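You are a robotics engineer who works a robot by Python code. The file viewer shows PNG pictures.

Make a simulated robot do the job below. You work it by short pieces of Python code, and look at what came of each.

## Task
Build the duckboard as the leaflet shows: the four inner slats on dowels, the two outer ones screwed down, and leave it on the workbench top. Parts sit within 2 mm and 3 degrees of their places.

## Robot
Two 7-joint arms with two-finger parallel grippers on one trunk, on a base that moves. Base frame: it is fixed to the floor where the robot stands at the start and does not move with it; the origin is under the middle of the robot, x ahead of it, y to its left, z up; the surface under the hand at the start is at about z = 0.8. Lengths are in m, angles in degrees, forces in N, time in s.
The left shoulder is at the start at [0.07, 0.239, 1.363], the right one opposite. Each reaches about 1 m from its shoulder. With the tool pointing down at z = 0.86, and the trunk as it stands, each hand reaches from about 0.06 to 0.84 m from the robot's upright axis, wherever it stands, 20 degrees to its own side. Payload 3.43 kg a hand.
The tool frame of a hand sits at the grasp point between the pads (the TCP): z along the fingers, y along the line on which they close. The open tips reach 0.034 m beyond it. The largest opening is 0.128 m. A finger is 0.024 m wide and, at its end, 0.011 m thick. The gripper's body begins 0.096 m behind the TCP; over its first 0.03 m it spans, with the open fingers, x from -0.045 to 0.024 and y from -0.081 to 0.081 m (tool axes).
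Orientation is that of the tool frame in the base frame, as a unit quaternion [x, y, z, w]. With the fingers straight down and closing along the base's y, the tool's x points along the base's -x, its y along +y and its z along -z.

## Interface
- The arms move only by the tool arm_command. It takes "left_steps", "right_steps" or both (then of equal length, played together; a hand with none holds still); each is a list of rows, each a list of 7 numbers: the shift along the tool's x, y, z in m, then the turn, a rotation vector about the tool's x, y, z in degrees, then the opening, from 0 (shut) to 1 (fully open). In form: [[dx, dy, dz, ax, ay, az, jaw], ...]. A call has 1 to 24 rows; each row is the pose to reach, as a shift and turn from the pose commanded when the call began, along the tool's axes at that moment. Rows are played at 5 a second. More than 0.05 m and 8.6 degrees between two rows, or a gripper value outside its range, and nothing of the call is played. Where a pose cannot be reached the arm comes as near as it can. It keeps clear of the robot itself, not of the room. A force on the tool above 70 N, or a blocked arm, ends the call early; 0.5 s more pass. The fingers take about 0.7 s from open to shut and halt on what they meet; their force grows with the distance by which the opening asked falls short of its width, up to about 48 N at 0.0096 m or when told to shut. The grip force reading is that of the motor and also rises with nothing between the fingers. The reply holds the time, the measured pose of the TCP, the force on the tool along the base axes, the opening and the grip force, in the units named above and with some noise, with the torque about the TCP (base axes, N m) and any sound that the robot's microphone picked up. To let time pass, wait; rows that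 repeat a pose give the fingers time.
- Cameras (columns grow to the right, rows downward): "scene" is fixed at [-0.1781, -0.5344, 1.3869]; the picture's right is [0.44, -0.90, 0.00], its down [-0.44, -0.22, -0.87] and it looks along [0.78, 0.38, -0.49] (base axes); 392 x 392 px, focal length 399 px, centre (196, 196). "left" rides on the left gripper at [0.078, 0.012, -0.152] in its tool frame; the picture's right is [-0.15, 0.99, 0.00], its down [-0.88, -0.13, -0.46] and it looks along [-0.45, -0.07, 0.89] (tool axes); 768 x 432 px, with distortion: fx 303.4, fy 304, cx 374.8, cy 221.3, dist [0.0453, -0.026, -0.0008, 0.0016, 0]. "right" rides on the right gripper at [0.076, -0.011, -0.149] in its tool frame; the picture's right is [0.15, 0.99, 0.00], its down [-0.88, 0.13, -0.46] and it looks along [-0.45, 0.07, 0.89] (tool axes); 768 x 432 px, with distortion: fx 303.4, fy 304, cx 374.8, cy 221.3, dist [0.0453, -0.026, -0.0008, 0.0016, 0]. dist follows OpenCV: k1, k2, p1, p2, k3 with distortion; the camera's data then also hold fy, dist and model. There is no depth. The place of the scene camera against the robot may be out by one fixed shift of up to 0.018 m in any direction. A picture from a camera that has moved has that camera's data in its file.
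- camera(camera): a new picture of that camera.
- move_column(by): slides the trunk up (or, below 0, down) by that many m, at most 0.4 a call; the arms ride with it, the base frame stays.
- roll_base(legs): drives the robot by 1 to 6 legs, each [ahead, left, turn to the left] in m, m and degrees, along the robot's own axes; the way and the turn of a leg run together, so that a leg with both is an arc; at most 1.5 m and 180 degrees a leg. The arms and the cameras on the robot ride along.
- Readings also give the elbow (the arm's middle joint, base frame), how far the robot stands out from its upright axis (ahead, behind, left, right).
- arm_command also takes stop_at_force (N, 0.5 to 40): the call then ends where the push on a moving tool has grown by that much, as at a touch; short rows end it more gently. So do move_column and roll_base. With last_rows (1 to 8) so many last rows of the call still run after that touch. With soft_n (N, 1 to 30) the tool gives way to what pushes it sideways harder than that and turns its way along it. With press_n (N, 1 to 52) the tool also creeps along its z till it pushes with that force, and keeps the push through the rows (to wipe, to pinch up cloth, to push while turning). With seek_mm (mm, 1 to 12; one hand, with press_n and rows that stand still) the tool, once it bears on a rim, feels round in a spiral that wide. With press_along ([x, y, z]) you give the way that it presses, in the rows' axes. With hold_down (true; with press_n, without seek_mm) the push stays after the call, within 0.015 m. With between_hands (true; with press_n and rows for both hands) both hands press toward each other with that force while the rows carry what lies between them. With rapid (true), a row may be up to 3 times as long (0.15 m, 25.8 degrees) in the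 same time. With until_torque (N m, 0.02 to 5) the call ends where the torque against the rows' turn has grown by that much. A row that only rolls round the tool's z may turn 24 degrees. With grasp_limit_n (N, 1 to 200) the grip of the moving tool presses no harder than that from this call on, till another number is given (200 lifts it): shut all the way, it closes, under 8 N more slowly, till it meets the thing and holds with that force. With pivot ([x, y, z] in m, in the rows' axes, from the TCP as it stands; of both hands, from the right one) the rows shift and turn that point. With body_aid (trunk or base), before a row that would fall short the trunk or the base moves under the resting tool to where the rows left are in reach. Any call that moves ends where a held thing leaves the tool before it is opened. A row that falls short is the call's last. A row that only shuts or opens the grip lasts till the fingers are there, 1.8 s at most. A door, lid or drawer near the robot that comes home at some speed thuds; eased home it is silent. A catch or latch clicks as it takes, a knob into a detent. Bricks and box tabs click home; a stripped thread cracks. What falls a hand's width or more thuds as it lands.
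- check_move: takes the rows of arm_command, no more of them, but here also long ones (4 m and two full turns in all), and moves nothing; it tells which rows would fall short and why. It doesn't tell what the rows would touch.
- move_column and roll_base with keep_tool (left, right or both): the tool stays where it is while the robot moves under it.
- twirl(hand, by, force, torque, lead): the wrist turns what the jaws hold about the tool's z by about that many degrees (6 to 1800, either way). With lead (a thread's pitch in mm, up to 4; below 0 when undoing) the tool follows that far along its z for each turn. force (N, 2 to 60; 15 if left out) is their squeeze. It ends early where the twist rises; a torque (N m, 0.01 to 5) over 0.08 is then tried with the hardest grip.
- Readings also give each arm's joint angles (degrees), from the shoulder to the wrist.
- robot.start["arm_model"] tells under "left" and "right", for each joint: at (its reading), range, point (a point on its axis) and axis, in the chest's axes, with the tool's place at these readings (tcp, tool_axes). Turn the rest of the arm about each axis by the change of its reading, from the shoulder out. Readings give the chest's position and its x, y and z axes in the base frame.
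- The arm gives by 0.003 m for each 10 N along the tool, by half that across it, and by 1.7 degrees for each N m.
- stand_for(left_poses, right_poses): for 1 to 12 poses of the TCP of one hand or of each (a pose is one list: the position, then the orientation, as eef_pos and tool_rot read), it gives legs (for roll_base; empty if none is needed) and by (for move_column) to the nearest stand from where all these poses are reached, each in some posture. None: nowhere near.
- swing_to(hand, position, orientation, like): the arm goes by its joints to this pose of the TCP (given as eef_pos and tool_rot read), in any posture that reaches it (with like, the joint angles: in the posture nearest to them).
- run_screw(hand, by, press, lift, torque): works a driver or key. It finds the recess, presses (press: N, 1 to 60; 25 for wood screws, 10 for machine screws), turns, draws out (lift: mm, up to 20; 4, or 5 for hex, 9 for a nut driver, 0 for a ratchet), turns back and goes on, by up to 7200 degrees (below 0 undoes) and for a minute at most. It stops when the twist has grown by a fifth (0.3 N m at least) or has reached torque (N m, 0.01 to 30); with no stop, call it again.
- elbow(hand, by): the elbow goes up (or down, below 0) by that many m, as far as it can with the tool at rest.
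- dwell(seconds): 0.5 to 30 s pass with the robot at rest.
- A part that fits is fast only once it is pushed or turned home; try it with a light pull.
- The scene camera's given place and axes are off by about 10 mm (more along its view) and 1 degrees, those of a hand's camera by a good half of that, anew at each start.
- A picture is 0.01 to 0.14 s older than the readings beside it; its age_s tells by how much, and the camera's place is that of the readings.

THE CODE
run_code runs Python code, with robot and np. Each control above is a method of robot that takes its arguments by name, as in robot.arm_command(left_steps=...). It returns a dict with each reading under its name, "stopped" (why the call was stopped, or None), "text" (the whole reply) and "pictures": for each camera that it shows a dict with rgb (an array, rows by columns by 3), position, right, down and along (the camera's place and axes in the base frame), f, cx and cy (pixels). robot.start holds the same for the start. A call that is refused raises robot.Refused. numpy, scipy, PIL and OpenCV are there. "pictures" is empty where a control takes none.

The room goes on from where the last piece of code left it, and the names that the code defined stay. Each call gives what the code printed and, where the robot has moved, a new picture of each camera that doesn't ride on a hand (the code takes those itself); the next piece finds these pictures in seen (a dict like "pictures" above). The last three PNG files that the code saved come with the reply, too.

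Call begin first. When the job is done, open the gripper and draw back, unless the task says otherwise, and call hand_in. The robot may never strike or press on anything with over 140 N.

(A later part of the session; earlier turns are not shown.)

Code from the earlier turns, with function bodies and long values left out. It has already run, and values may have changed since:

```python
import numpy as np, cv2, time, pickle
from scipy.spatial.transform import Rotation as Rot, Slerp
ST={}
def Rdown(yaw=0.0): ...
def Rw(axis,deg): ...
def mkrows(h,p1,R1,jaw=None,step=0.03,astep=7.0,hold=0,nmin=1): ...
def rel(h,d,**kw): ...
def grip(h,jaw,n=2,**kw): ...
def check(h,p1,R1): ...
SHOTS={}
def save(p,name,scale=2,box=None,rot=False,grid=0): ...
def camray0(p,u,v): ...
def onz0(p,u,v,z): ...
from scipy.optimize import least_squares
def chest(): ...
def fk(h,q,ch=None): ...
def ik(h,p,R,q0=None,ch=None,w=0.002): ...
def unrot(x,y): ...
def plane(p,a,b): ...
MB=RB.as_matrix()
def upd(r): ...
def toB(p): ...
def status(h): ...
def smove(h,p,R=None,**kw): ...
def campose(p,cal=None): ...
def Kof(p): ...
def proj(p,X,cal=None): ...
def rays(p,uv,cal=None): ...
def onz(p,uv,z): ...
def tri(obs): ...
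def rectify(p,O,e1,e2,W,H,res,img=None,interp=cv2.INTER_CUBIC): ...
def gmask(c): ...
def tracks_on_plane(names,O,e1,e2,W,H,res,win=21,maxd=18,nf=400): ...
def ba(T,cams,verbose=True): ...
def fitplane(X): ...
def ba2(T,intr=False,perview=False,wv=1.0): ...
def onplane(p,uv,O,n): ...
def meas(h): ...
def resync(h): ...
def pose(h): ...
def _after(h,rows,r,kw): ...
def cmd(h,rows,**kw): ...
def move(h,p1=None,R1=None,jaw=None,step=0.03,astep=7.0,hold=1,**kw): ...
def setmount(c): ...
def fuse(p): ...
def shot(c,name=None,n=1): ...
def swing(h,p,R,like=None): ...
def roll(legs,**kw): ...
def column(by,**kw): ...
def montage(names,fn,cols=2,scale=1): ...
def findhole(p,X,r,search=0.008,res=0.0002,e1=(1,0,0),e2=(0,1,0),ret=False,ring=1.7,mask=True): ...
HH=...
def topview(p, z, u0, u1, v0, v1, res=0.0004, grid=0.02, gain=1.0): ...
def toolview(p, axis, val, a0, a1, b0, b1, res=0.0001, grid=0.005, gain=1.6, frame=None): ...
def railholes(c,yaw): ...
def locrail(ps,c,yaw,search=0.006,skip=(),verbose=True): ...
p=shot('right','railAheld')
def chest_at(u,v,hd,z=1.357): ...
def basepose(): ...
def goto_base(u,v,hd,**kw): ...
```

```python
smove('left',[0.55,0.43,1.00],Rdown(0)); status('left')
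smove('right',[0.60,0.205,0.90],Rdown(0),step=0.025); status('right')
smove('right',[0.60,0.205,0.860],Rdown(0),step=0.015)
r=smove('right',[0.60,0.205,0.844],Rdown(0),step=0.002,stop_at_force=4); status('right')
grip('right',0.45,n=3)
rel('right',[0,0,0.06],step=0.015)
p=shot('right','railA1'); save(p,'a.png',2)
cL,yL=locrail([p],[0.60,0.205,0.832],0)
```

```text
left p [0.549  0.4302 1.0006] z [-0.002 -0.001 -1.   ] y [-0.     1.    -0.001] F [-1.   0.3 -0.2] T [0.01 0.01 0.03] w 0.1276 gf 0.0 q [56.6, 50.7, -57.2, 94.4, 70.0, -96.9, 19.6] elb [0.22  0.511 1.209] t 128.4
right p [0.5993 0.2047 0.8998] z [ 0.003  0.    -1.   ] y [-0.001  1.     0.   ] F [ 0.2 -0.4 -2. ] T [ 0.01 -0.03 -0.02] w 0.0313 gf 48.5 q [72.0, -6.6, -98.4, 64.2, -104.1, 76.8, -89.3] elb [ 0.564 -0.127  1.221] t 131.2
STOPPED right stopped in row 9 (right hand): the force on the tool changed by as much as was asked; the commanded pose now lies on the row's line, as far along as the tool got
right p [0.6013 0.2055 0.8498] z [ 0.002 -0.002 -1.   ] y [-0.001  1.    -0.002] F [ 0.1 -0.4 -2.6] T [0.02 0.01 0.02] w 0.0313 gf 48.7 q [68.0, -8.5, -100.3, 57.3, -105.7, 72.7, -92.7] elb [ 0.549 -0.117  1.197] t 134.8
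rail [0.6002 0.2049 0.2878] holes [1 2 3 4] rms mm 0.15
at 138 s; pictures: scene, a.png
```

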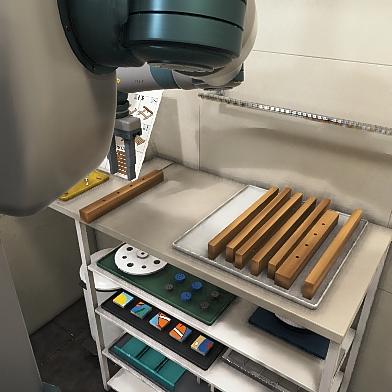

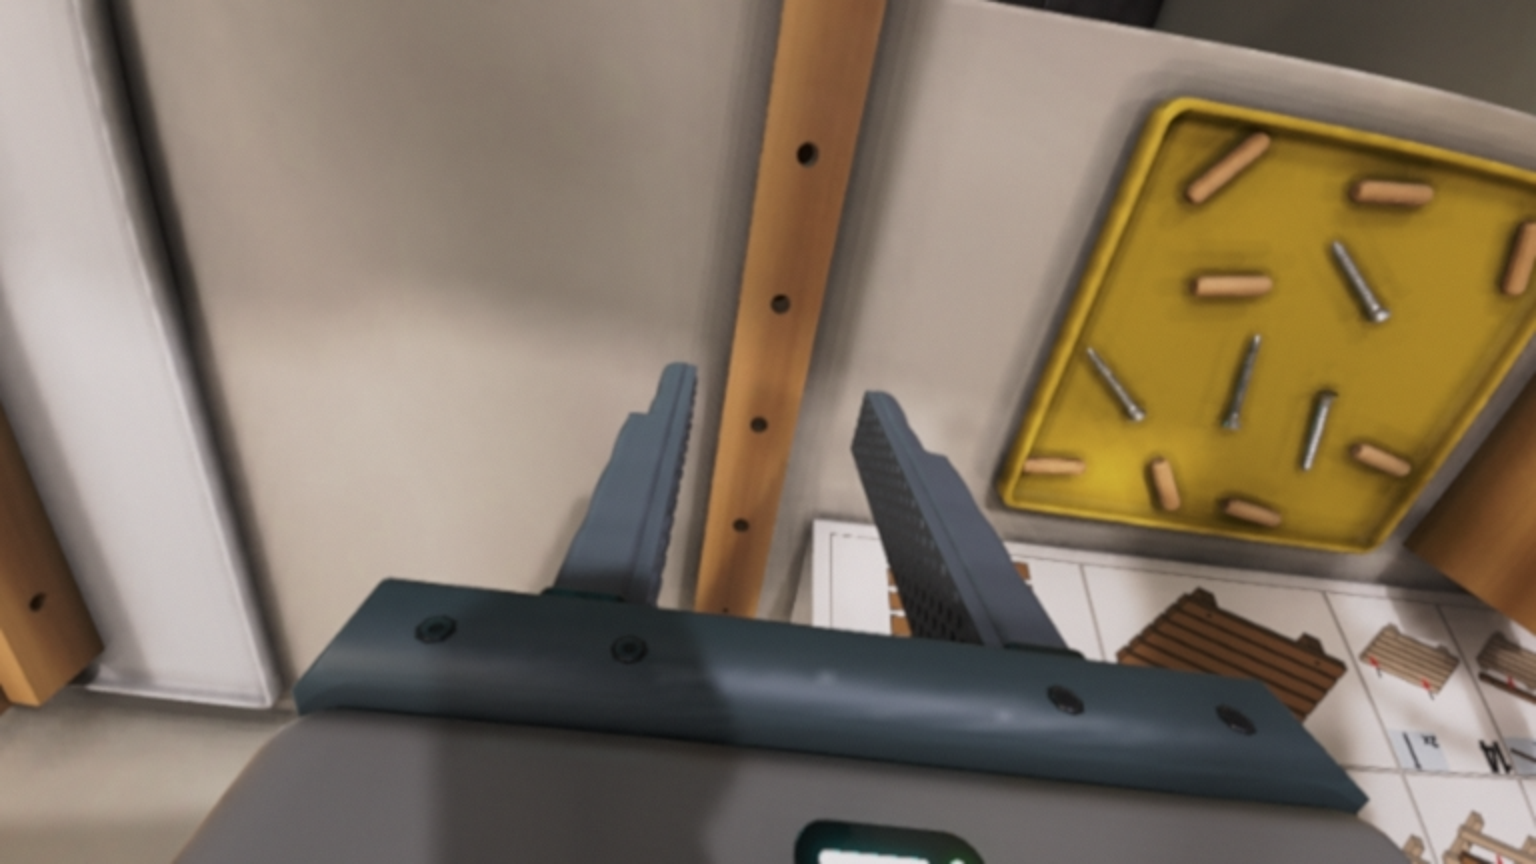

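```python
smove('right',[0.62,0.05,0.95],Rdown(-40),jaw=1.0)
views=[([0.675,-0.07,0.92],-90,-25,0),([0.675,-0.11,0.93],-90,-15,0),([0.68,-0.31,0.93],-90,-15,0),([0.60,-0.43,0.94],0,0,25),([0.70,-0.43,0.94],0,0,25)]
for i,(p,yaw,pit,rol) in enumerate(views):
    R=Rw('z',yaw)*Rw('y',pit)*Rw('x',rol)*Rdown(0)
    try:
        smove('right',p,R,hold=2); shot('right','sf%d'%i,n=3); status('right')
    except Exception as e: print(i,e)
def brighten(a,g=1.5): return (255*(a/255.)**(1/g)).astype(np.uint8)
save(brighten(SHOTS['sf0']['rgb']),'a.png',2)
save(brighten(SHOTS['sf2']['rgb']),'b.png',2)
save(brighten(SHOTS['sf3']['rgb']),'c.png',2)
```

```text
right p [ 0.6743 -0.0713  0.92  ] z [-0.001 -0.421 -0.907] y [ 1.     0.001 -0.001] F [-0.2 -0.3  0. ] T [ 0.   -0.01 -0.02] w 0.1273 gf 0.0 q [74.1, 17.2, -99.9, 83.6, -105.6, 98.7, -3.3] elb [ 0.621 -0.293  1.241] t 142.3
right p [ 0.6753 -0.1097  0.9306] z [-0.001 -0.258 -0.966] y [ 1.     0.002 -0.001] F [0.3 0.1 0. ] T [ 0.   -0.01  0.01] w 0.1273 gf 0.1 q [74.0, 28.1, -96.8, 94.6, -106.7, 91.8, -3.9] elb [ 0.615 -0.378  1.246] t 143.8
right p [ 0.6797 -0.3106  0.9296] z [ 0.001 -0.259 -0.966] y [ 1.    -0.002  0.001] F [-0.4 -0.1  1.1] T [-0.01  0.01 -0.04] w 0.1273 gf 0.0 q [72.8, 52.9, -98.0, 107.1, -111.2, 87.1, -14.4] elb [ 0.56 -0.55  1.27] t 147.2
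right p [ 0.601  -0.43    0.9401] z [-0.002  0.425 -0.905] y [0.003 0.905 0.425] F [-0.7  0.7 -0.3] T [-0.02 -0.    0.01] w 0.1273 gf 0.2 q [66.2, 87.4, -99.4, 112.2, -80.0, 44.2, -149.5] elb [ 0.376 -0.716  1.332] t 151.6
right p [ 0.6996 -0.4303  0.9388] z [ 0.001  0.423 -0.906] y [-0.001  0.906  0.423] F [1.  0.1 0.8] T [ 0.02  0.03 -0.02] w 0.1273 gf 0.0 q [70.2, 77.8, -98.8, 95.3, -71.4, 49.8, -158.1] elb [ 0.436 -0.681  1.314] t 153.7
at 154 s; pictures: scene, a.png, b.png, c.png
```

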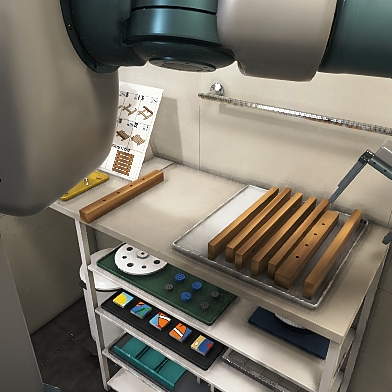

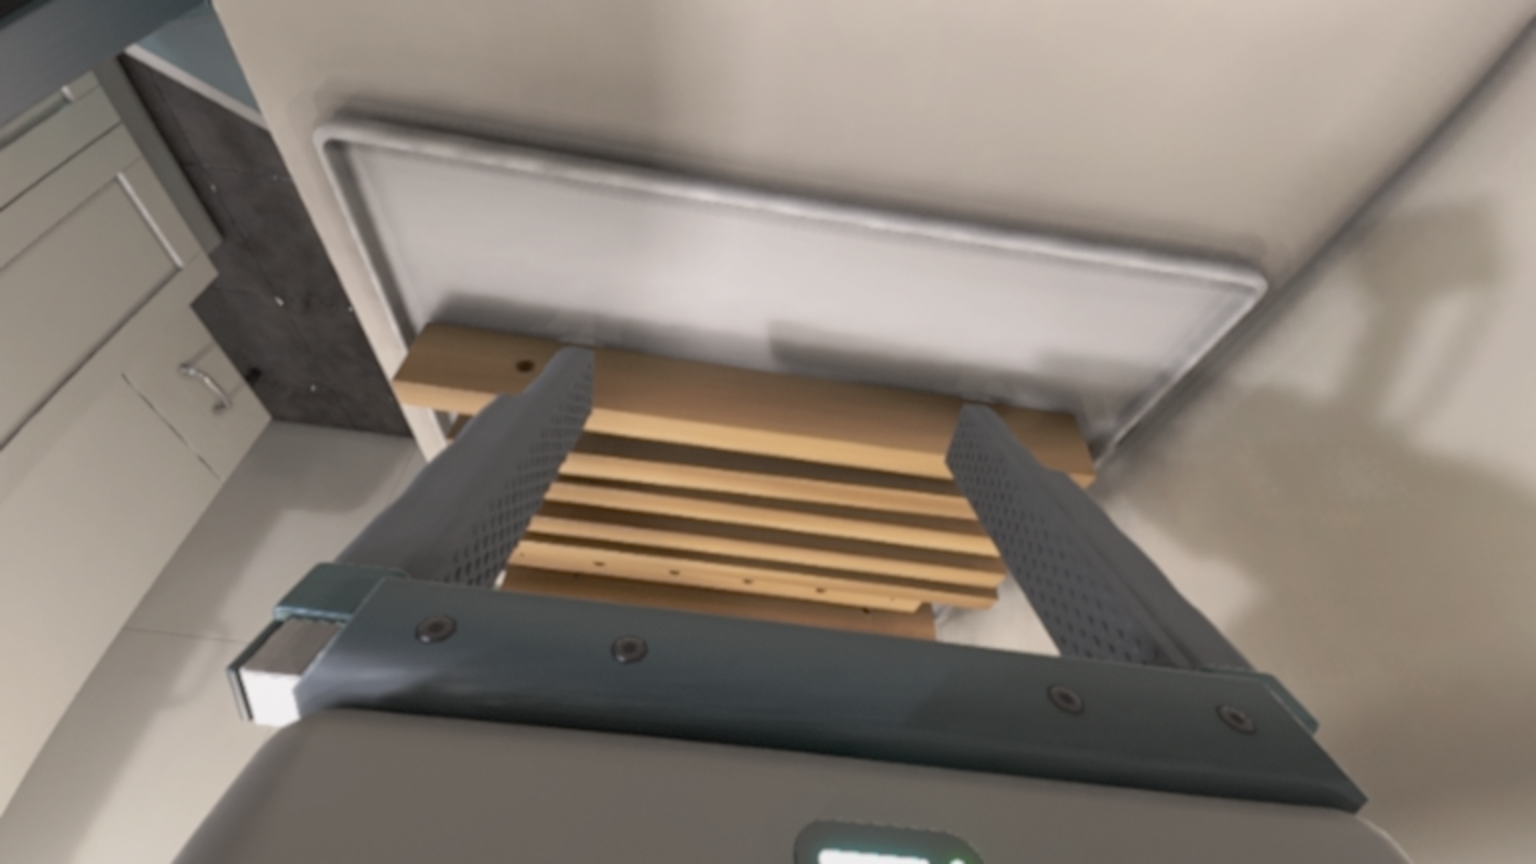

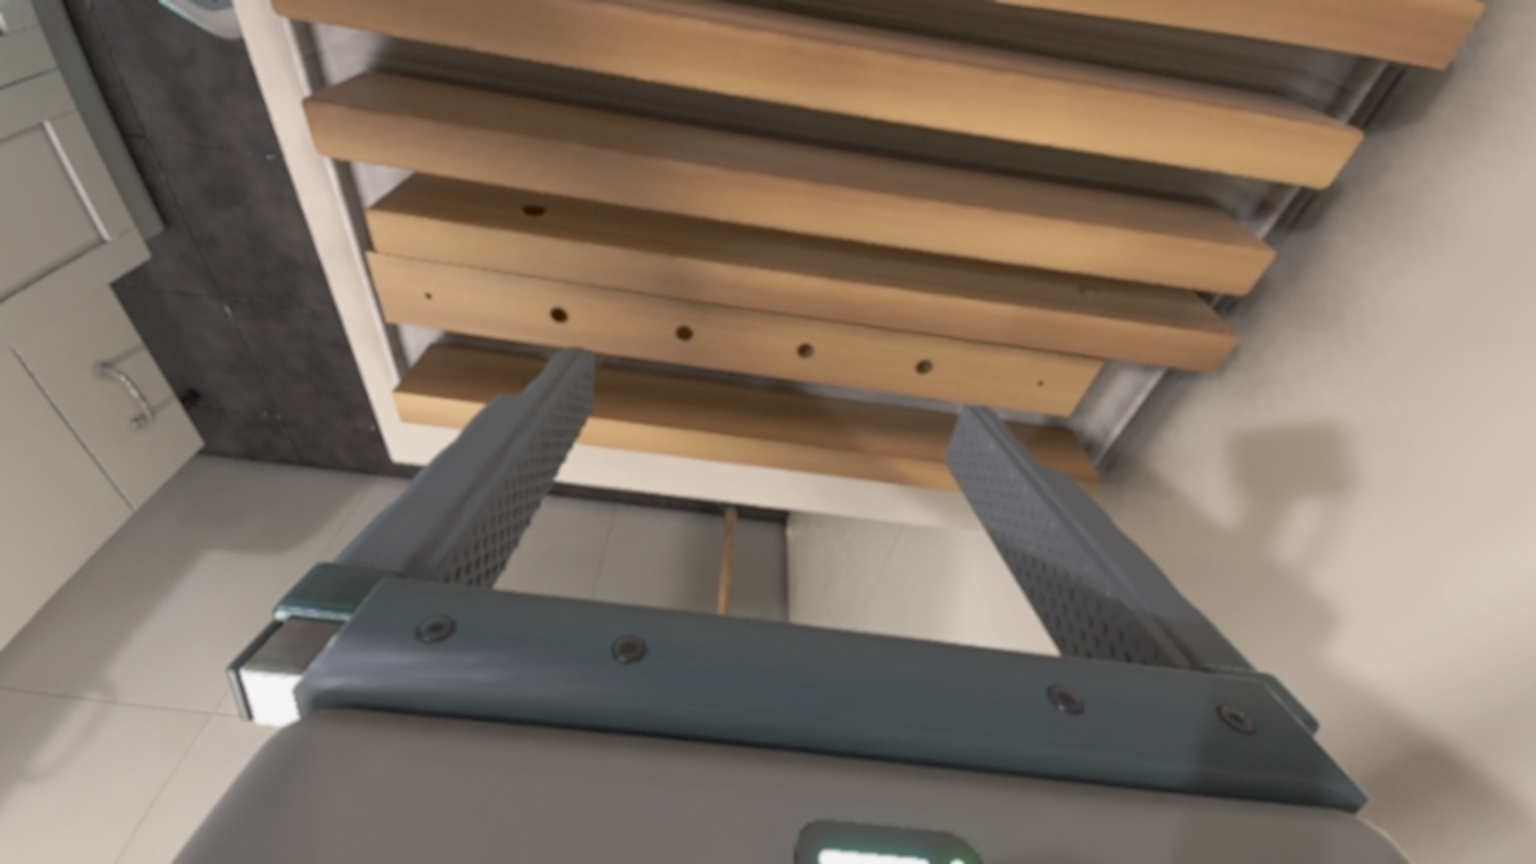

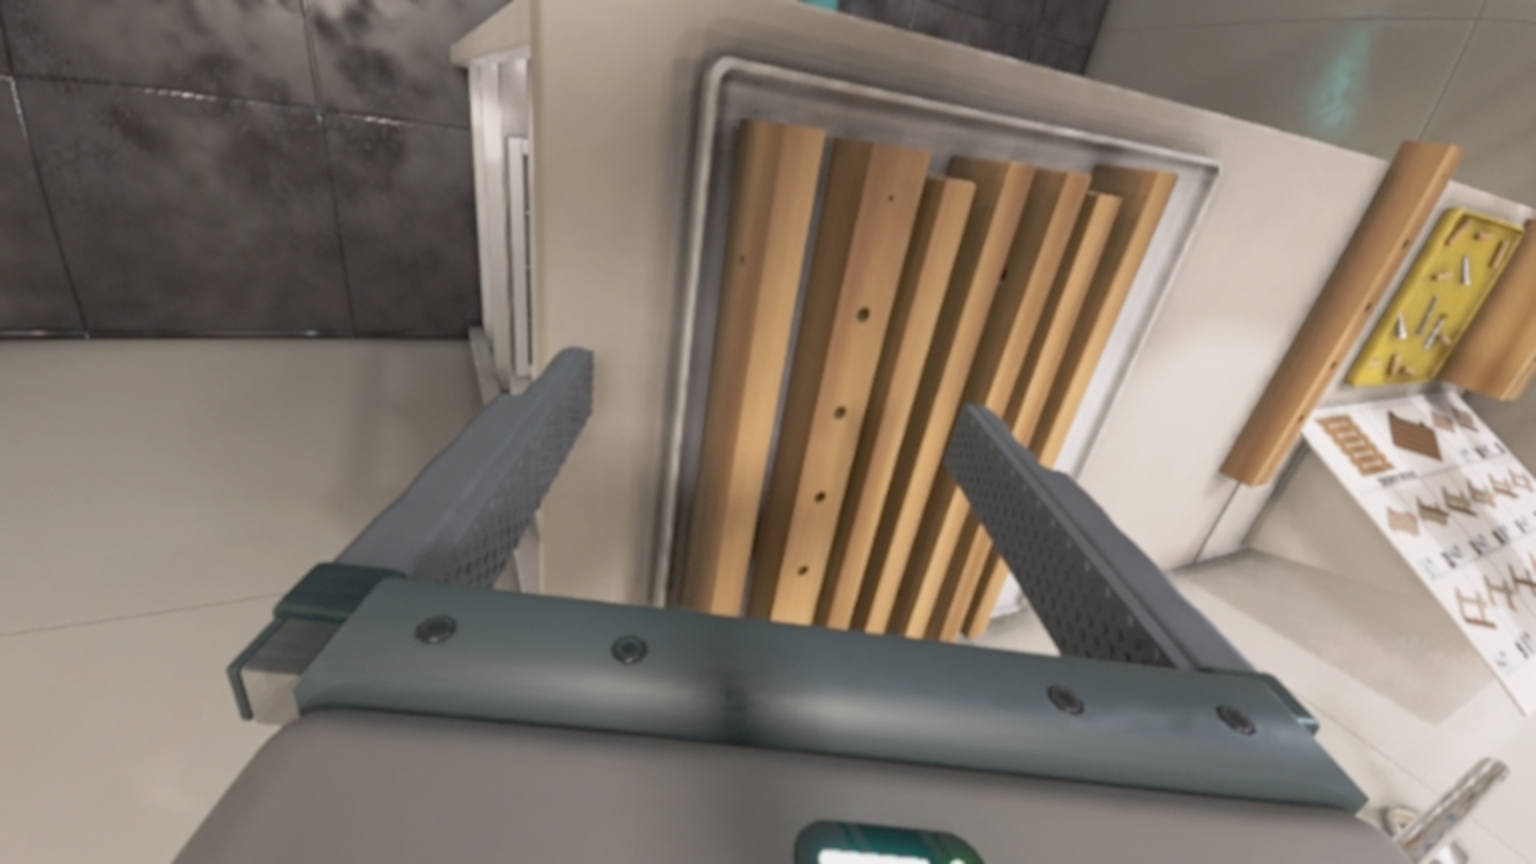

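```python
src12=r'''
from scipy.ndimage import map_coordinates
def edgefit(fn,x0,ps,ks=(4,2.5,1.5),scale=None,verbose=True,minc=0.012,masks=None,prior=None):
    # fn(x)-> list of (A,B,n) segments
    x=np.array(x0,float); scale=np.ones(len(x))*0.001 if scale is None else np.array(scale)
    G=[np.log(cv2.GaussianBlur(p['rgb'].astype(np.float32),(0,0),0.6)+15) for p in ps]
    M=masks if masks is not None else [gmask(p['cam']) for p in ps]
    def pts(x):
        S=fn(x); P=[];D=[]
        for A,B,n in S:
            t=(np.arange(n)+0.5)/n; P.append(np.array(A)+t[:,None]*(np.array(B)-A)); d=np.array(B)-A; D.append(np.tile(d/np.linalg.norm(d),(n,1)))
        return np.vstack(P),np.vstack(D)
    for k in ks:
        P,D=pts(x); obs=[]
        for p,g,m in zip(ps,G,M):
            uv=proj(p,P); t=proj(p,P+D*0.001)-uv; t/=np.linalg.norm(t,axis=1)[:,None]+1e-9; n=np.c_[-t[:,1],t[:,0]]
            ok=(uv[:,0]>6)&(uv[:,0]<761)&(uv[:,1]>6)&(uv[:,1]<425)
            ok[ok]=m[uv[ok,1].astype(int),uv[ok,0].astype(int)]>0
            s=np.arange(-k-0.5,k+0.51,0.25); Q=uv[:,None,:]+s[None,:,None]*n[:,None,:]
            prof=np.stack([np.mean([map_coordinates(g[...,c],[Q[...,1]+o*t[:,None,1],Q[...,0]+o*t[:,None,0]],order=3,prefilter=False,mode='nearest') for o in(-1,0,1)],0) for c in range(3)],-1)
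            prof=np.exp(prof); mag=np.linalg.norm(prof[:,4:]-prof[:,:-4],axis=2)/np.linalg.norm(prof.mean(1),axis=1)[:,None]; sc=s[2:-2]
            j=mag.argmax(1); ok&=(j>0)&(j<len(sc)-1)&(mag.max(1)>minc); j=np.clip(j,1,len(sc)-2); i=np.arange(len(j))
            den=mag[i,j-1]-2*mag[i,j]+mag[i,j+1]; off=sc[j]+0.25*0.5*(mag[i,j-1]-mag[i,j+1])/np.where(den==0,-1,den)
            obs.append((p,np.where(ok)[0],(uv+off[:,None]*n)[ok],n[ok]))
        def res(y):
            P,_=pts(y); r=[((proj(p,P[i])-q)*n).sum(1) for p,i,q,n in obs if len(i)]
            r.append((y-np.array(x0))/(scale*30 if prior is None else np.array(prior)))
            return np.concatenate(r)
        s=least_squares(res,x,loss='cauchy',f_scale=0.4,x_scale=scale); x=s.x
    if verbose: print('edgefit n',[len(o[1]) for o in obs],'med',np.median(np.abs(s.fun)).round(2))
    return x
def rect(c,R,a,b,na=24,nb=3):
    c=np.array(c,float); e1=R.apply([1,0,0]); e2=R.apply([0,1,0])
    return [(c-a*0.95*e1+s*b*e2,c+a*0.95*e1+s*b*e2,na) for s in(-1,1)]+[(c+s*a*e1-b*0.6*e2,c+s*a*e1+b*0.6*e2,nb) for s in(-1,1)]
def draw(p,segs,col=(0,255,0),scale=2,img=None):
    im=cv2.resize(p['rgb'],None,fx=scale,fy=scale,interpolation=cv2.INTER_CUBIC) if img is None else img
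    for s in segs:
        t=np.linspace(0,1,20)[:,None]; uv=(proj(p,np.array(s[0])+t*(np.array(s[1])-s[0]))+0.5)*scale-0.5
        uv=uv[np.abs(uv).max(1)<5000]
        if len(uv)>1: cv2.polylines(im,[(uv*16).astype(np.int32)],False,col,1,cv2.LINE_AA,4)
    return im
'''
open('lib12.py','w').write(src12); exec(src12)
SL={1:[0.674,-0.158,0.6],2:[0.690,-0.1935,2.0],3:[0.682,-0.2265,0.4],4:[0.682,-0.2665,0.2],5:[0.693,-0.301,0.3],6:[0.683,-0.388,0.0]}
ps=[SHOTS[n] for n in ['cr0','cr1','cr4','cr5','cr6','cr7','cr8','cr9','sf1','sf2']]
for k in SL:
    x=edgefit(lambda x:rect([x[0],x[1],x[3]],Rw('z',x[2]),x[4]/2,x[5]/2),SL[k][:3]+[0.846,0.34,0.018],ps,ks=(2.5,2,1.5),scale=[.001,.001,.2,.001,.001,.001]); print(k,x); SL[k]=list(x)
```

```text
edgefit n [51, 40, 36, 34, 54, 15, 33, 37, 34, 0] med 0.2
1 [ 0.6738 -0.1581  0.6157  0.8468  0.3392  0.0172]
edgefit n [49, 41, 34, 54, 54, 31, 37, 43, 30, 11] med 0.27
2 [ 0.6892 -0.1933  2.2098  0.8476  0.3397  0.0184]
edgefit n [49, 42, 29, 53, 54, 36, 43, 44, 33, 43] med 0.23
3 [ 0.6807 -0.2265  0.4859  0.8472  0.3383  0.0175]
edgefit n [43, 25, 40, 51, 38, 43, 41, 46, 39, 54] med 0.27
4 [ 0.6809 -0.2664  0.4811  0.8472  0.3384  0.0174]
edgefit n [44, 35, 54, 40, 32, 40, 38, 31, 41, 47] med 0.26
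5 [ 0.6917 -0.3003  0.4035  0.847   0.3384  0.0173]
edgefit n [29, 28, 35, 36, 44, 52, 1, 30, 0, 31] med 0.18
6 [ 0.682  -0.3854  0.3296  0.8486  0.339   0.0179]
at 154 s; pictures: none, as the robot has not moved
```

```python
allR=[n for n,p in SHOTS.items() if p['cam']=='right' and n not in('room1',)]
rows=[]
for k in SL:
    c=np.array([SL[k][0],SL[k][1],0.8265]); R=Rw('z',SL[k][2]); e1=R.apply([1,0,0]); e2=R.apply([0,1,0]); row=[]
    for side in (1,-1):
        for end in (-1,1):
            X=c+side*0.009*e2+end*0.115*e1; cand=[]
            for n in allR:
                p=SHOTS[n]; o,_=campose(p); d=o-X; uv=proj(p,X)
                if not(5<uv[0]<760 and 5<uv[1]<425) or not gmask('right')[int(uv[1]),int(uv[0])]: continue
                s=side*(d@e2); 
                if s<=0: continue
                gap={(1,1):1,(6,-1):1,(6,1):0.06}.get((k,side))
                if gap is None:
                    j=k-side; gap=0.04 if j==6 else abs((SL[j][1]+np.radians(SL[j][2])*(X[0]-SL[j][0]))-X[1])-0.009
                if s/d[2]*0.024>gap: continue
                cand.append((s/np.linalg.norm(d)**2,n))
            cand.sort(reverse=True)
            if cand:
                im,_=rectify(SHOTS[cand[0][1]],X-0.015*e1+[0,0,0.015],e1,[0,0,-1],150,150,0.0002); im=np.clip(im*(130/max(np.median(im[...,0]),1)),0,255).astype(np.uint8)
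                cv2.putText(im,'%d %s %s'%(k,'L' if side>0 else 'R',cand[0][1]),(2,12),0,0.4,(255,255,255),1)
            else: im=np.zeros((150,150,3),np.uint8)
            row.append(im)
    rows.append(np.hstack(row))
save(np.vstack(rows),'a.png',1.5)
```

```text
at 154 s; pictures: a.png
```

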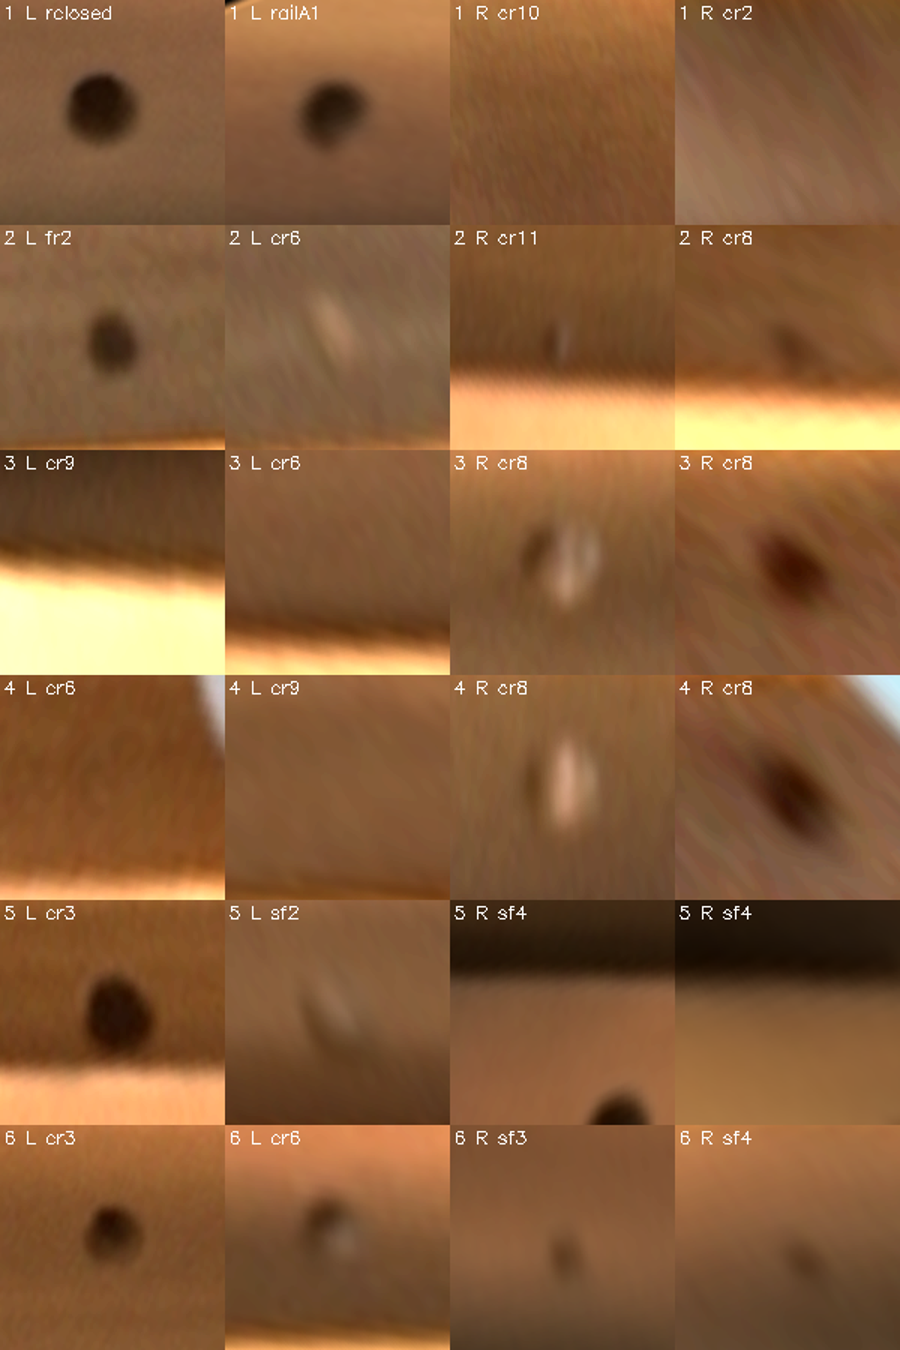

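```python
k=1; c=np.array([SL[k][0],SL[k][1],0.8265]); R=Rw('z',SL[k][2]); e1=R.apply([1,0,0]); e2=R.apply([0,1,0]); out=[]
for end in (-1,1):
    X=c+0.009*e2+end*0.115*e1; obs=[]
    for n in allR:
        p=SHOTS[n]; o,_=campose(p)
        if (o-X)@e2/np.linalg.norm(o-X)<0.25: continue
        Y,mx=findhole(p,X,0.004,search=0.004,e1=e1,e2=[0,0,1],ring=1.6)
        if mx>0.85: obs.append((p,proj(p,Y))); print(end,n,((Y-c)@e1*1000).round(2),Y[2].round(4),round(mx,2))
    Xh,e=tri(obs); out.append(Xh); print(Xh)
print(np.linalg.norm(out[1]-out[0]))
```

```text
-1 cr6 -115.29 0.8265 0.94
-1 fr0 -115.29 0.8276 0.94
-1 fr2 -115.27 0.8264 0.96
-1 rclosed -116.74 0.8274 0.97
-1 sf1 -115.08 0.8266 0.96
[ 0.5582 -0.1507  0.8262]
1 fr1 112.48 0.8277 0.87
1 railA1 114.12 0.8264 0.95
[ 0.7888 -0.1494  0.8252]
0.23058318313874077
at 154 s; pictures: none, as the robot has not moved
```

```python
src13=r'''
def pmask(p,pad=3):
    m=np.ones((432,768),np.uint8)*255
    if p['cam']=='left': poly=[(40,432),(62,400),(90,345),(120,332),(594,288),(650,310),(655,370),(710,432)]
    else: poly=[(75,432),(140,355),(140,340),(190,284),(640,336),(690,395),(715,432)]
    cv2.fillPoly(m,[np.array(poly,np.int32)],0)
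    R=Rot.from_quat(p['tq']); w=p.get('w',0.128)/2
    for s in(-1,1):
        for (z0,z1,t,x1) in [(-0.009,0.035,0.012,0.0125),(-0.09,-0.007,0.018,0.013),(-0.1,-0.088,0.022,0.016)]:
            C=np.array([[x,s*y,z] for x in(-0.0125,x1) for y in(w-0.0005,w+t) for z in(z0,z1)])
            cv2.fillConvexPoly(m,cv2.convexHull(proj(p,p['tp']+R.apply(C)).astype(np.int32)),0)
    return cv2.erode(m,np.ones((2*pad+1,2*pad+1),np.uint8))
def locslat(k,ps,ks=(3,2,1.5)):
    s=SL[k]
    x=edgefit(lambda x:rect([x[0],x[1],0.8473],Rw('z',x[2]),0.1695,0.0088,na=40),s[:3],ps,ks=ks,scale=[.001,.001,.2],masks=[pmask(p) for p in ps])
    print('slat',k,x,'shift',(x-s[:3]).round(4)); return x
'''
open('lib13.py','w').write(src13); exec(src13)
s=SL[5]
smove('right',[s[0]-0.04,s[1],0.93],Rdown(s[2]),jaw=0.6); p1=shot('right')
smove('right',[s[0],s[1],0.895],Rdown(s[2]),jaw=0.18,hold=3); p2=shot('right')
x=locslat(5,[p1,p2]); status('right')
save(draw(p2,rect([x[0],x[1],0.8473],Rw('z',x[2]),0.17,0.009)),'a.png',1)
```

```text
edgefit n [60, 39] med 0.19
slat 5 [ 0.6917 -0.3009  0.4147] shift [-0.0001 -0.0006  0.0112]
right p [ 0.6913 -0.3003  0.895 ] z [ 0.001  0.    -1.   ] y [-0.006  1.     0.   ] F [-0.3  0.8  0.6] T [-0.01 -0.01  0.04] w 0.0237 gf 0.0 q [76.6, 56.2, -107.5, 103.7, -105.6, 64.3, -111.1] elb [ 0.55  -0.569  1.287] t 158.1
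at 158 s; pictures: scene, a.png
```

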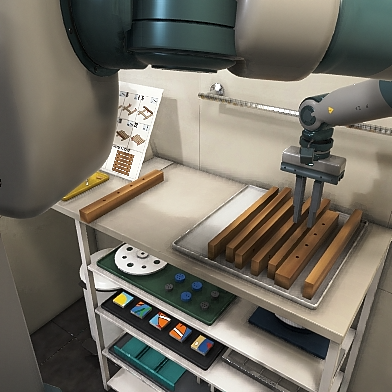

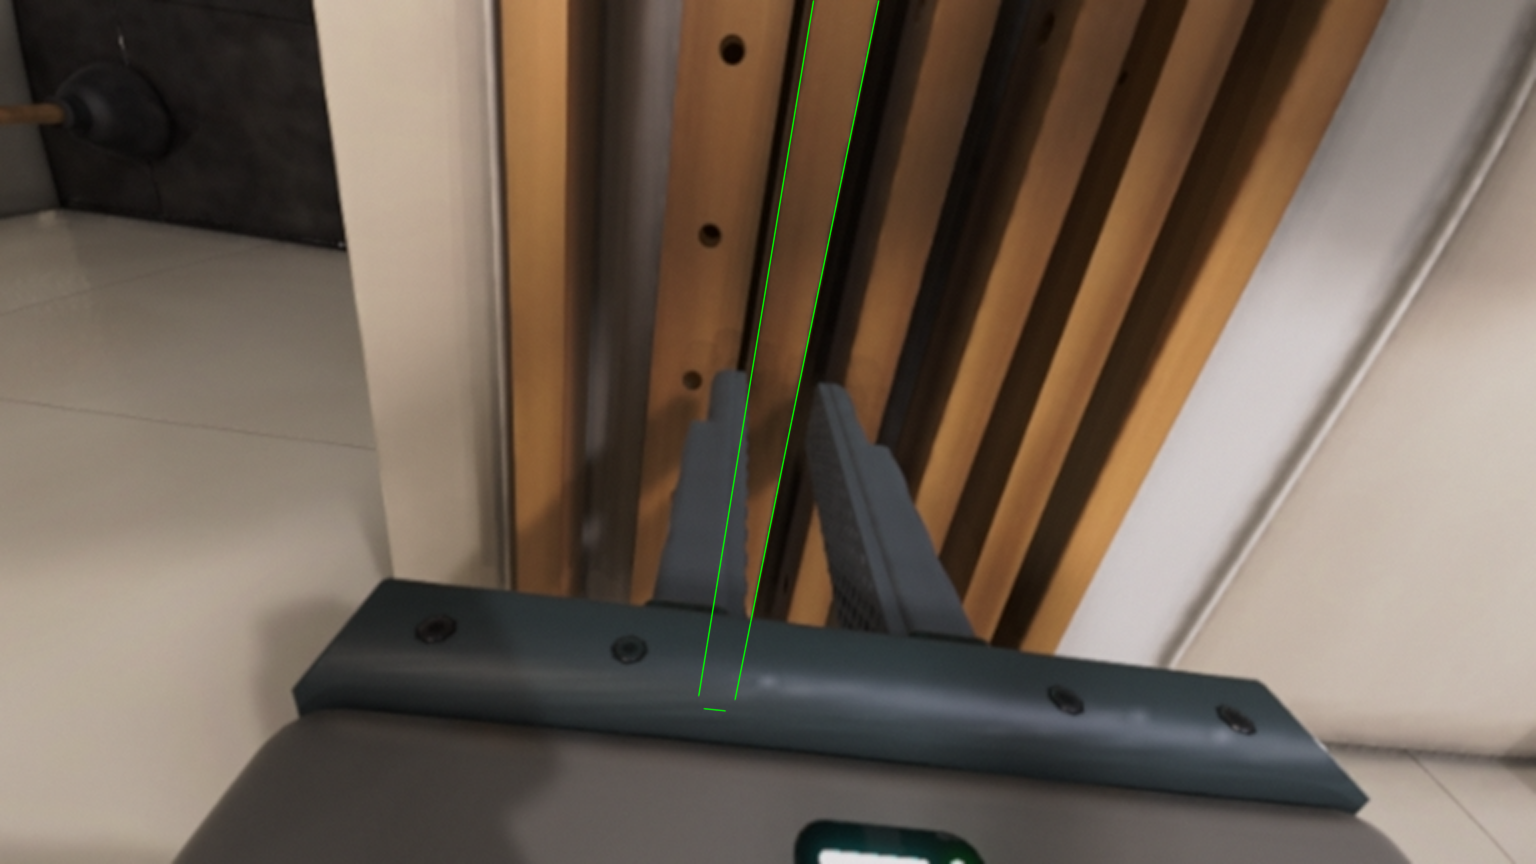

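```python
r=smove('right',[0.6917,-0.3008,0.8728],Rdown(0.41),step=0.005,stop_at_force=4); status('right')
if not r['stopped']:
    grip('right',0.0,n=3); status('right')
    rel('right',[0,0,0.06],step=0.008); status('right')
    p=shot('right'); save(p,'a.png',2)
```

```text
right p [ 0.6918 -0.301   0.8728] z [ 0.001 -0.001 -1.   ] y [-0.006  1.    -0.001] F [ 0.2  0.4 -0.3] T [ 0.01  0.   -0.06] w 0.0237 gf 0.1 q [74.5, 55.3, -107.8, 101.5, -106.7, 62.3, -111.4] elb [ 0.554 -0.565  1.272] t 159.6
right p [ 0.6918 -0.301   0.8728] z [ 0.001 -0.001 -1.   ] y [-0.006  1.    -0.001] F [ 0.9 -0.9  0.4] T [-0.04 -0.06 -0.04] w 0.0172 gf 47.8 q [74.5, 55.2, -107.8, 101.6, -106.8, 62.4, -111.2] elb [ 0.554 -0.565  1.272] t 160.5
right p [ 0.6917 -0.3011  0.9331] z [ 0.002 -0.    -1.   ] y [-0.006  1.    -0.   ] F [ 0.1  0.3 -2.2] T [-0.02  0.01  0.01] w 0.0172 gf 47.8 q [79.5, 58.2, -105.4, 106.8, -103.3, 68.5, -111.4] elb [ 0.547 -0.58   1.303] t 162.5
at 163 s; pictures: scene, a.png
```

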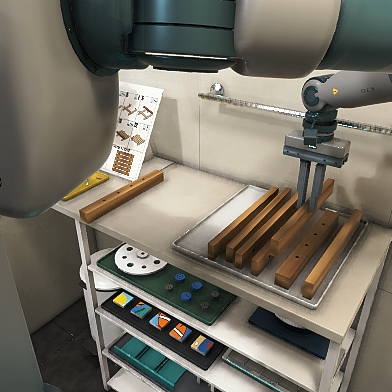

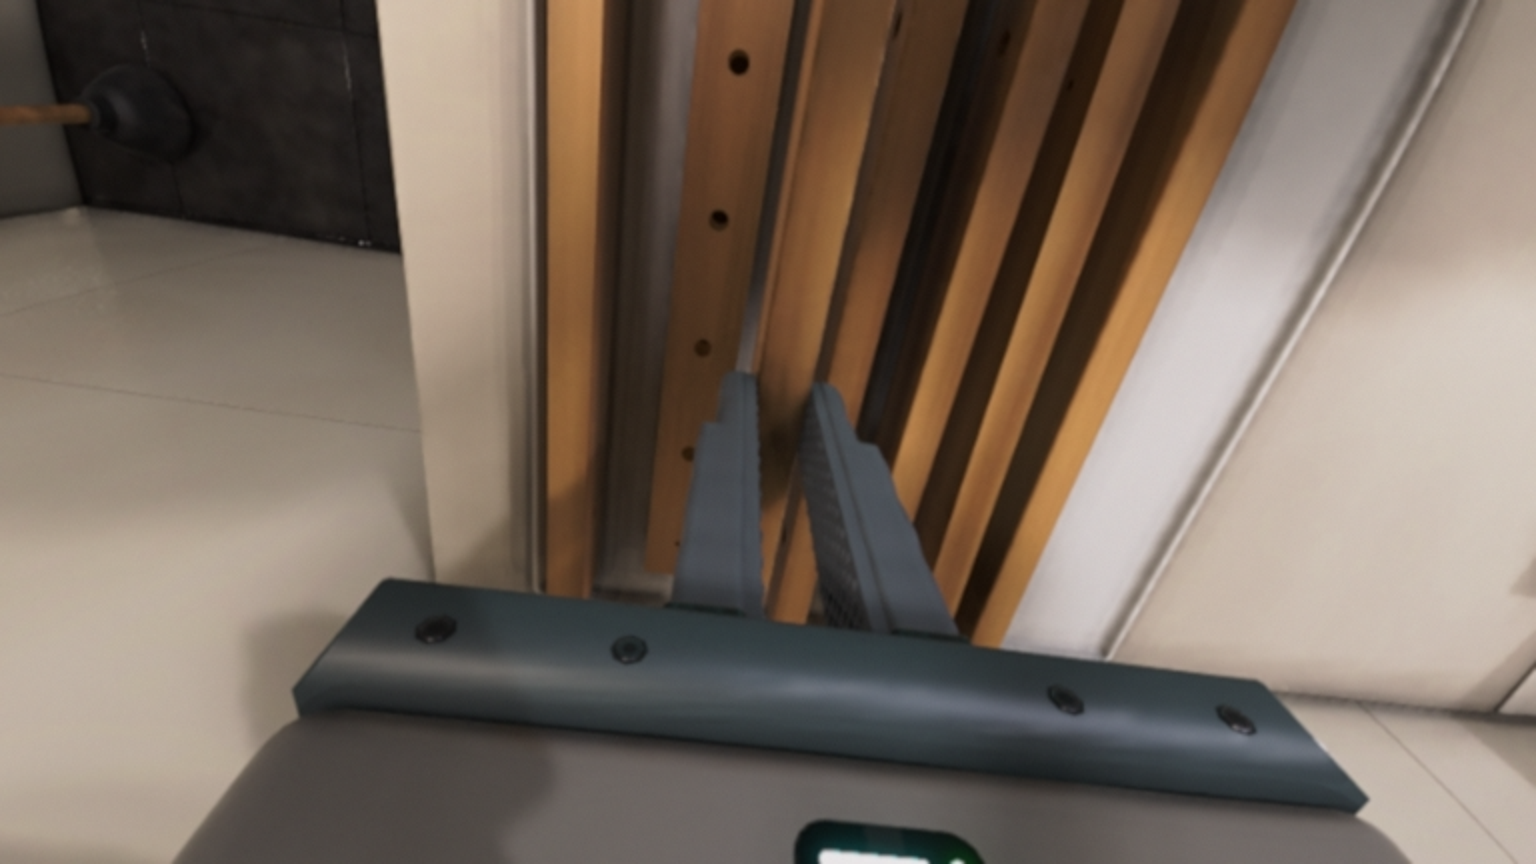

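```python
smove('right',[0.64,-0.05,0.94],Rdown(0),step=0.02); status('right')
smove('left',[0.58,0.30,1.00],Rdown(-50),jaw=0.0)
res=[]
for (P,pit) in [([0.64,0.09,0.99],-35),([0.62,0.07,0.98],-35),([0.655,0.085,0.97],-40)]:
    smove('left',P,Rw('z',-90)*Rw('y',pit)*Rdown(0),hold=2); status('left')
    p=shot('left',n=3); pr,Rr_=pose('right'); c=pr+np.array([0,0.009,-0.0463]); o=[]
    for end in(-1,1):
        Y,mx=findhole(p,c+[end*0.115,0,0],0.004,search=0.005,e1=[1,0,0],e2=[0,0,1],ring=1.6,mask=False); o.append(Y); print(None if Y is None else (Y-c)*1000,mx)
    res.append(p)
    if o[0] is not None and o[1] is not None: print('dist',np.linalg.norm(o[1]-o[0]))
save(p,'a.png',2,rot=True)
```

```text
right p [ 0.6402 -0.0491  0.9401] z [ 0.001 -0.001 -1.   ] y [-0.002  1.    -0.001] F [ 0.1 -0.3 -1.7] T [0.03 0.   0.  ] w 0.0172 gf 48.1 q [79.0, 28.2, -102.7, 102.4, -104.1, 74.9, -86.1] elb [ 0.627 -0.374  1.273] t 166.6
left p [0.6397 0.0899 0.9898] z [ 0.001 -0.572 -0.821] y [ 1.     0.001 -0.   ] F [-0.   0.1  0.4] T [-0.03  0.02  0.02] w 0.0003 gf 33.3 q [54.4, 25.2, -58.7, 88.2, 85.6, -81.2, -55.7] elb [0.339 0.386 1.14 ] t 171.6
[-114.07      0.        1.4677] 0.9785101413726807
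[114.5017   0.       1.41  ] 0.9808693528175354
dist 0.2285716816098549
left p [0.6207 0.0705 0.9796] z [ 0.001 -0.575 -0.818] y [1.    0.001 0.001] F [-0.6  0.3  0. ] T [-0.01  0.01 -0.02] w 0.0003 gf 33.7 q [52.2, 25.3, -59.3, 92.1, 83.8, -79.5, -52.8] elb [0.331 0.382 1.126] t 173.0
[-114.5912    0.        0.3837] 0.9796064496040344
[114.2702   0.       0.166 ] 0.9782698750495911
dist 0.22886153852747576
left p [0.6545 0.0846 0.9698] z [-0.001 -0.643 -0.766] y [ 1.     0.    -0.001] F [ 0.3 -0.4  0.1] T [-0.01  0.01 -0.03] w 0.0003 gf 33.1 q [52.3, 23.1, -57.0, 81.6, 88.3, -79.0, -62.4] elb [0.344 0.37  1.124] t 174.5
[-114.3435    0.        1.2564] 0.9832515120506287
[113.9106   0.       1.5083] 0.9756698608398438
dist 0.22825420017874556
at 175 s; pictures: scene, a.png
```

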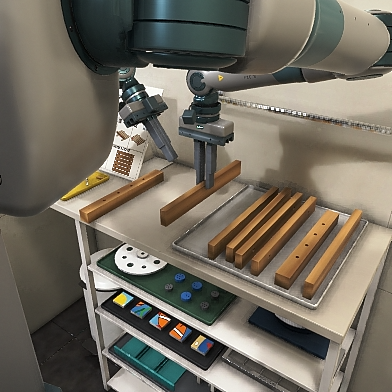

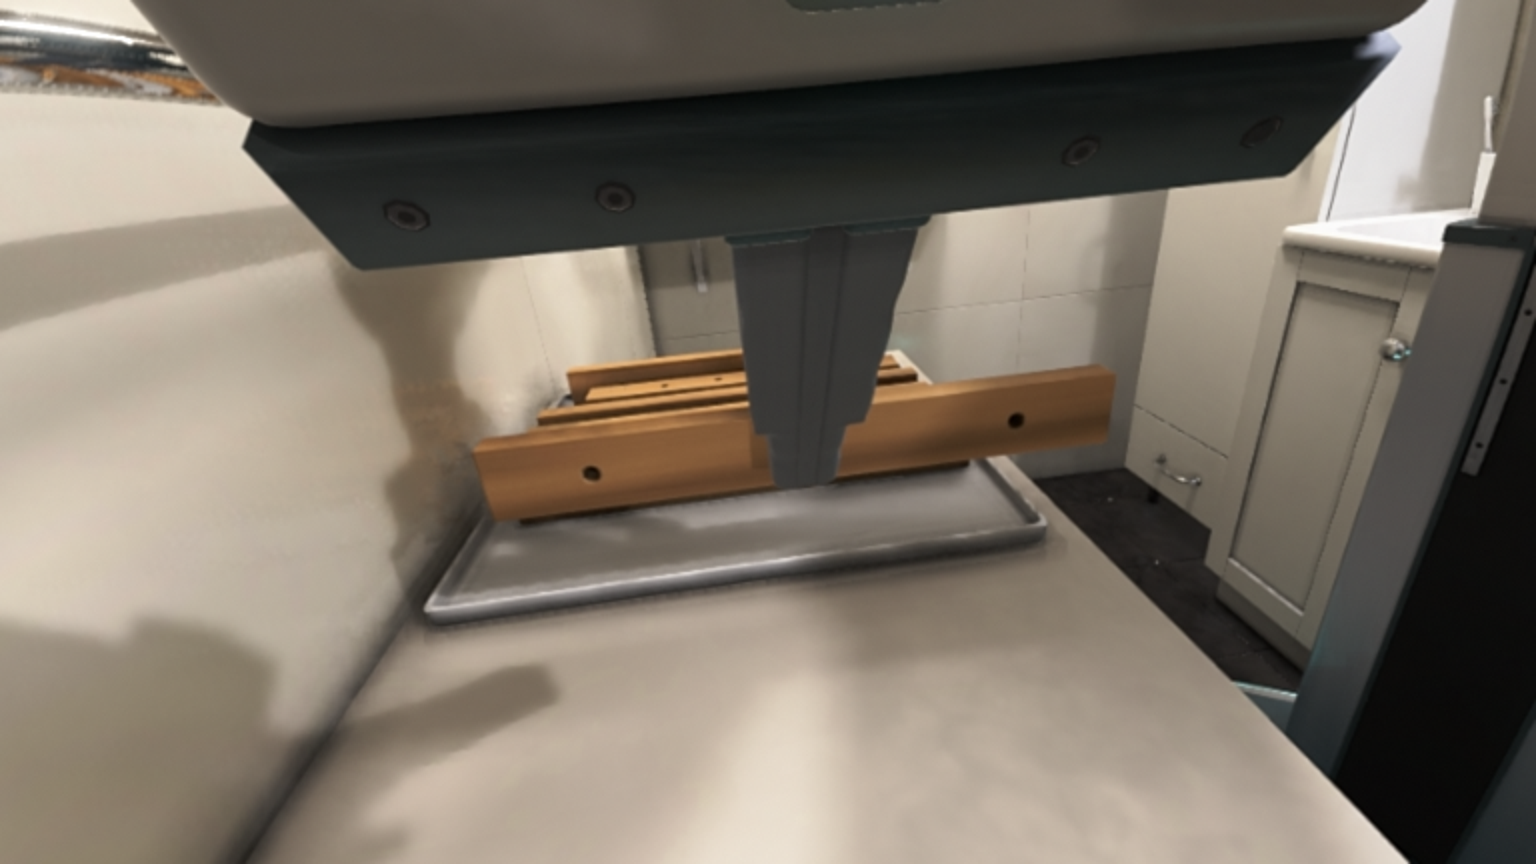

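```python
ims=[]
for p in res:
    fn=lambda x:rect(c+[x[0],0,x[1]],Rw('y',x[2])*Rw('x',90),x[3]/2,x[4]/2,na=30,nb=8)
    x=edgefit(fn,[0,0.001,0,0.339,0.042],[p],ks=(3,2,1.5),scale=[.001,.001,.2,.001,.001],masks=[pmask(p)]); print(x*1000)
    row=[]
    for xx in (-0.17,-0.115,0.115,0.17):
        im,_=rectify(p,c+[xx-0.012,0,0.012],[1,0,0],[0,0,-1],300,300,0.00008); im=np.ascontiguousarray(brighten(im,1.3))
        for t in range(0,301,25): cv2.line(im,(t,145 if t!=150 else 135),(t,155 if t!=150 else 165),(0,255,255),1)
        row.append(im)
    ims.append(np.hstack(row))
save(np.vstack(ims),'a.png',1)
```

```text
edgefit n [61] med 0.07
[  0.5109   1.0973 196.3059 336.8866  40.6629]
edgefit n [64] med 0.08
[  0.1938   0.0203 223.6694 337.3211  40.7057]
edgefit n [63] med 0.07
[ -0.0339   1.0214 149.8471 336.0209  40.7524]
at 175 s; pictures: a.png
```

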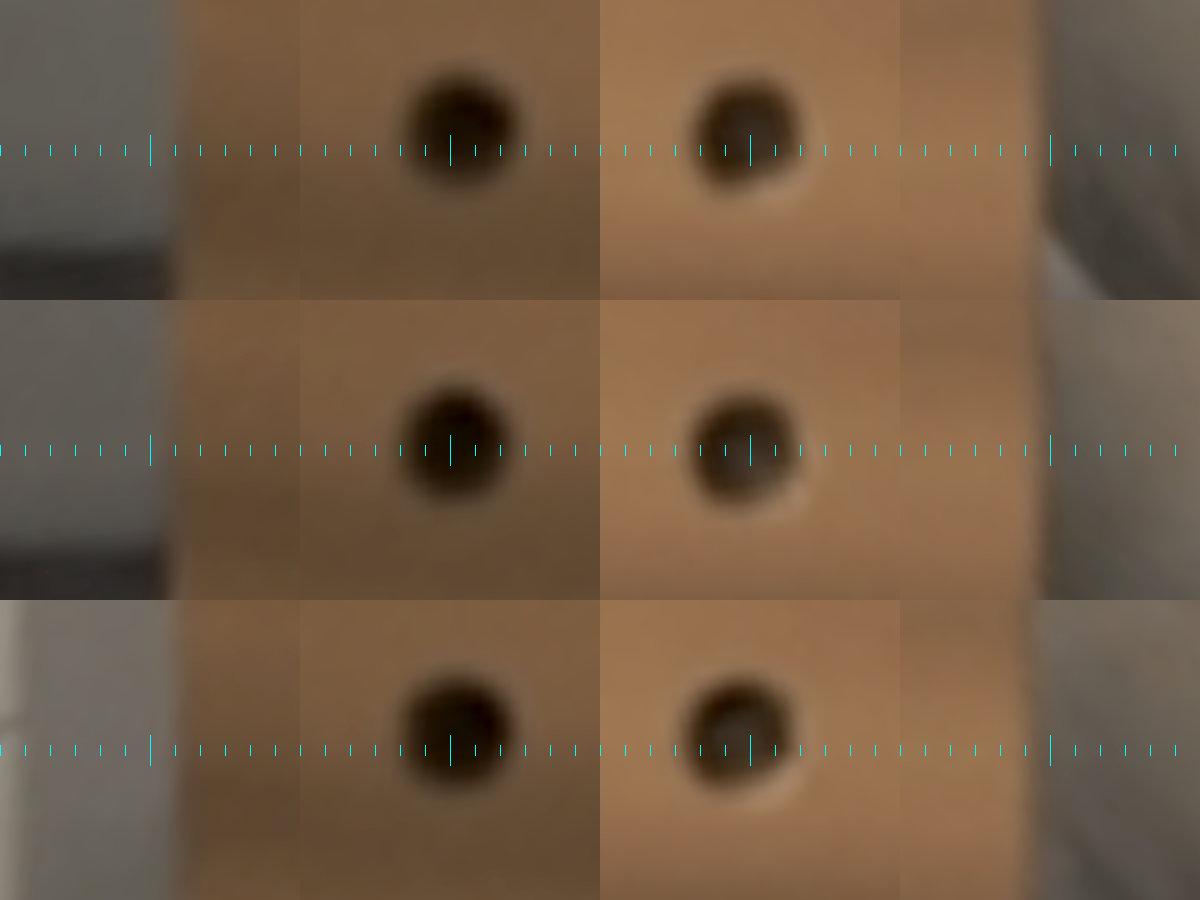

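```python
smove('left',[0.58,0.30,1.02],Rdown(-45),jaw=0.0); smove('left',[0.55,0.40,1.00],Rdown(0),jaw=1.0)
smove('right',[0.685,-0.112,0.93],Rdown(0.3),step=0.015)
smove('right',[0.685,-0.112,0.882],Rdown(0.3),step=0.015)
r=smove('right',[0.685,-0.112,0.868],Rdown(0.3),step=0.002,stop_at_force=3); status('right')
grip('right',0.2,n=2); grip('right',0.3,n=2)
rel('right',[0,0,0.05],step=0.012)
SL[5][:3]=[0.685,-0.112,0.3]; p=shot('right'); SL[5][:3]=list(locslat(5,[p]))
cB=np.mean(HH[6:],0); yB=0.3
smove('right',[cB[0],cB[1],0.91],Rdown(yB),jaw=0.40,step=0.025)
smove('right',[cB[0],cB[1],0.89],Rdown(yB),hold=2); p=shot('right'); cB,yB=locrail([p],[cB[0],cB[1],0.8375],yB); save(p,'a.png',2)
```

```text
STOPPED right stopped in row 8 (right hand): the force on the tool changed by as much as was asked; the commanded pose now lies on the row's line, as far along as the tool got
right p [ 0.6847 -0.1115  0.8714] z [ 0.002 -0.004 -1.   ] y [-0.003  1.    -0.004] F [-0.9 -1.4 -0.6] T [ 0.01 -0.17 -0.12] w 0.0172 gf 47.9 q [74.4, 33.3, -105.3, 94.6, -106.4, 67.8, -96.9] elb [ 0.614 -0.417  1.246] t 185.6
edgefit n [52] med 0.19
slat 5 [ 0.685  -0.1115  0.2133] shift [ 0.      0.0005 -0.0867]
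rail [ 0.667  -0.3315  0.2551] holes [1 2 3 4] rms mm 0.18
at 193 s; pictures: scene, a.png
```

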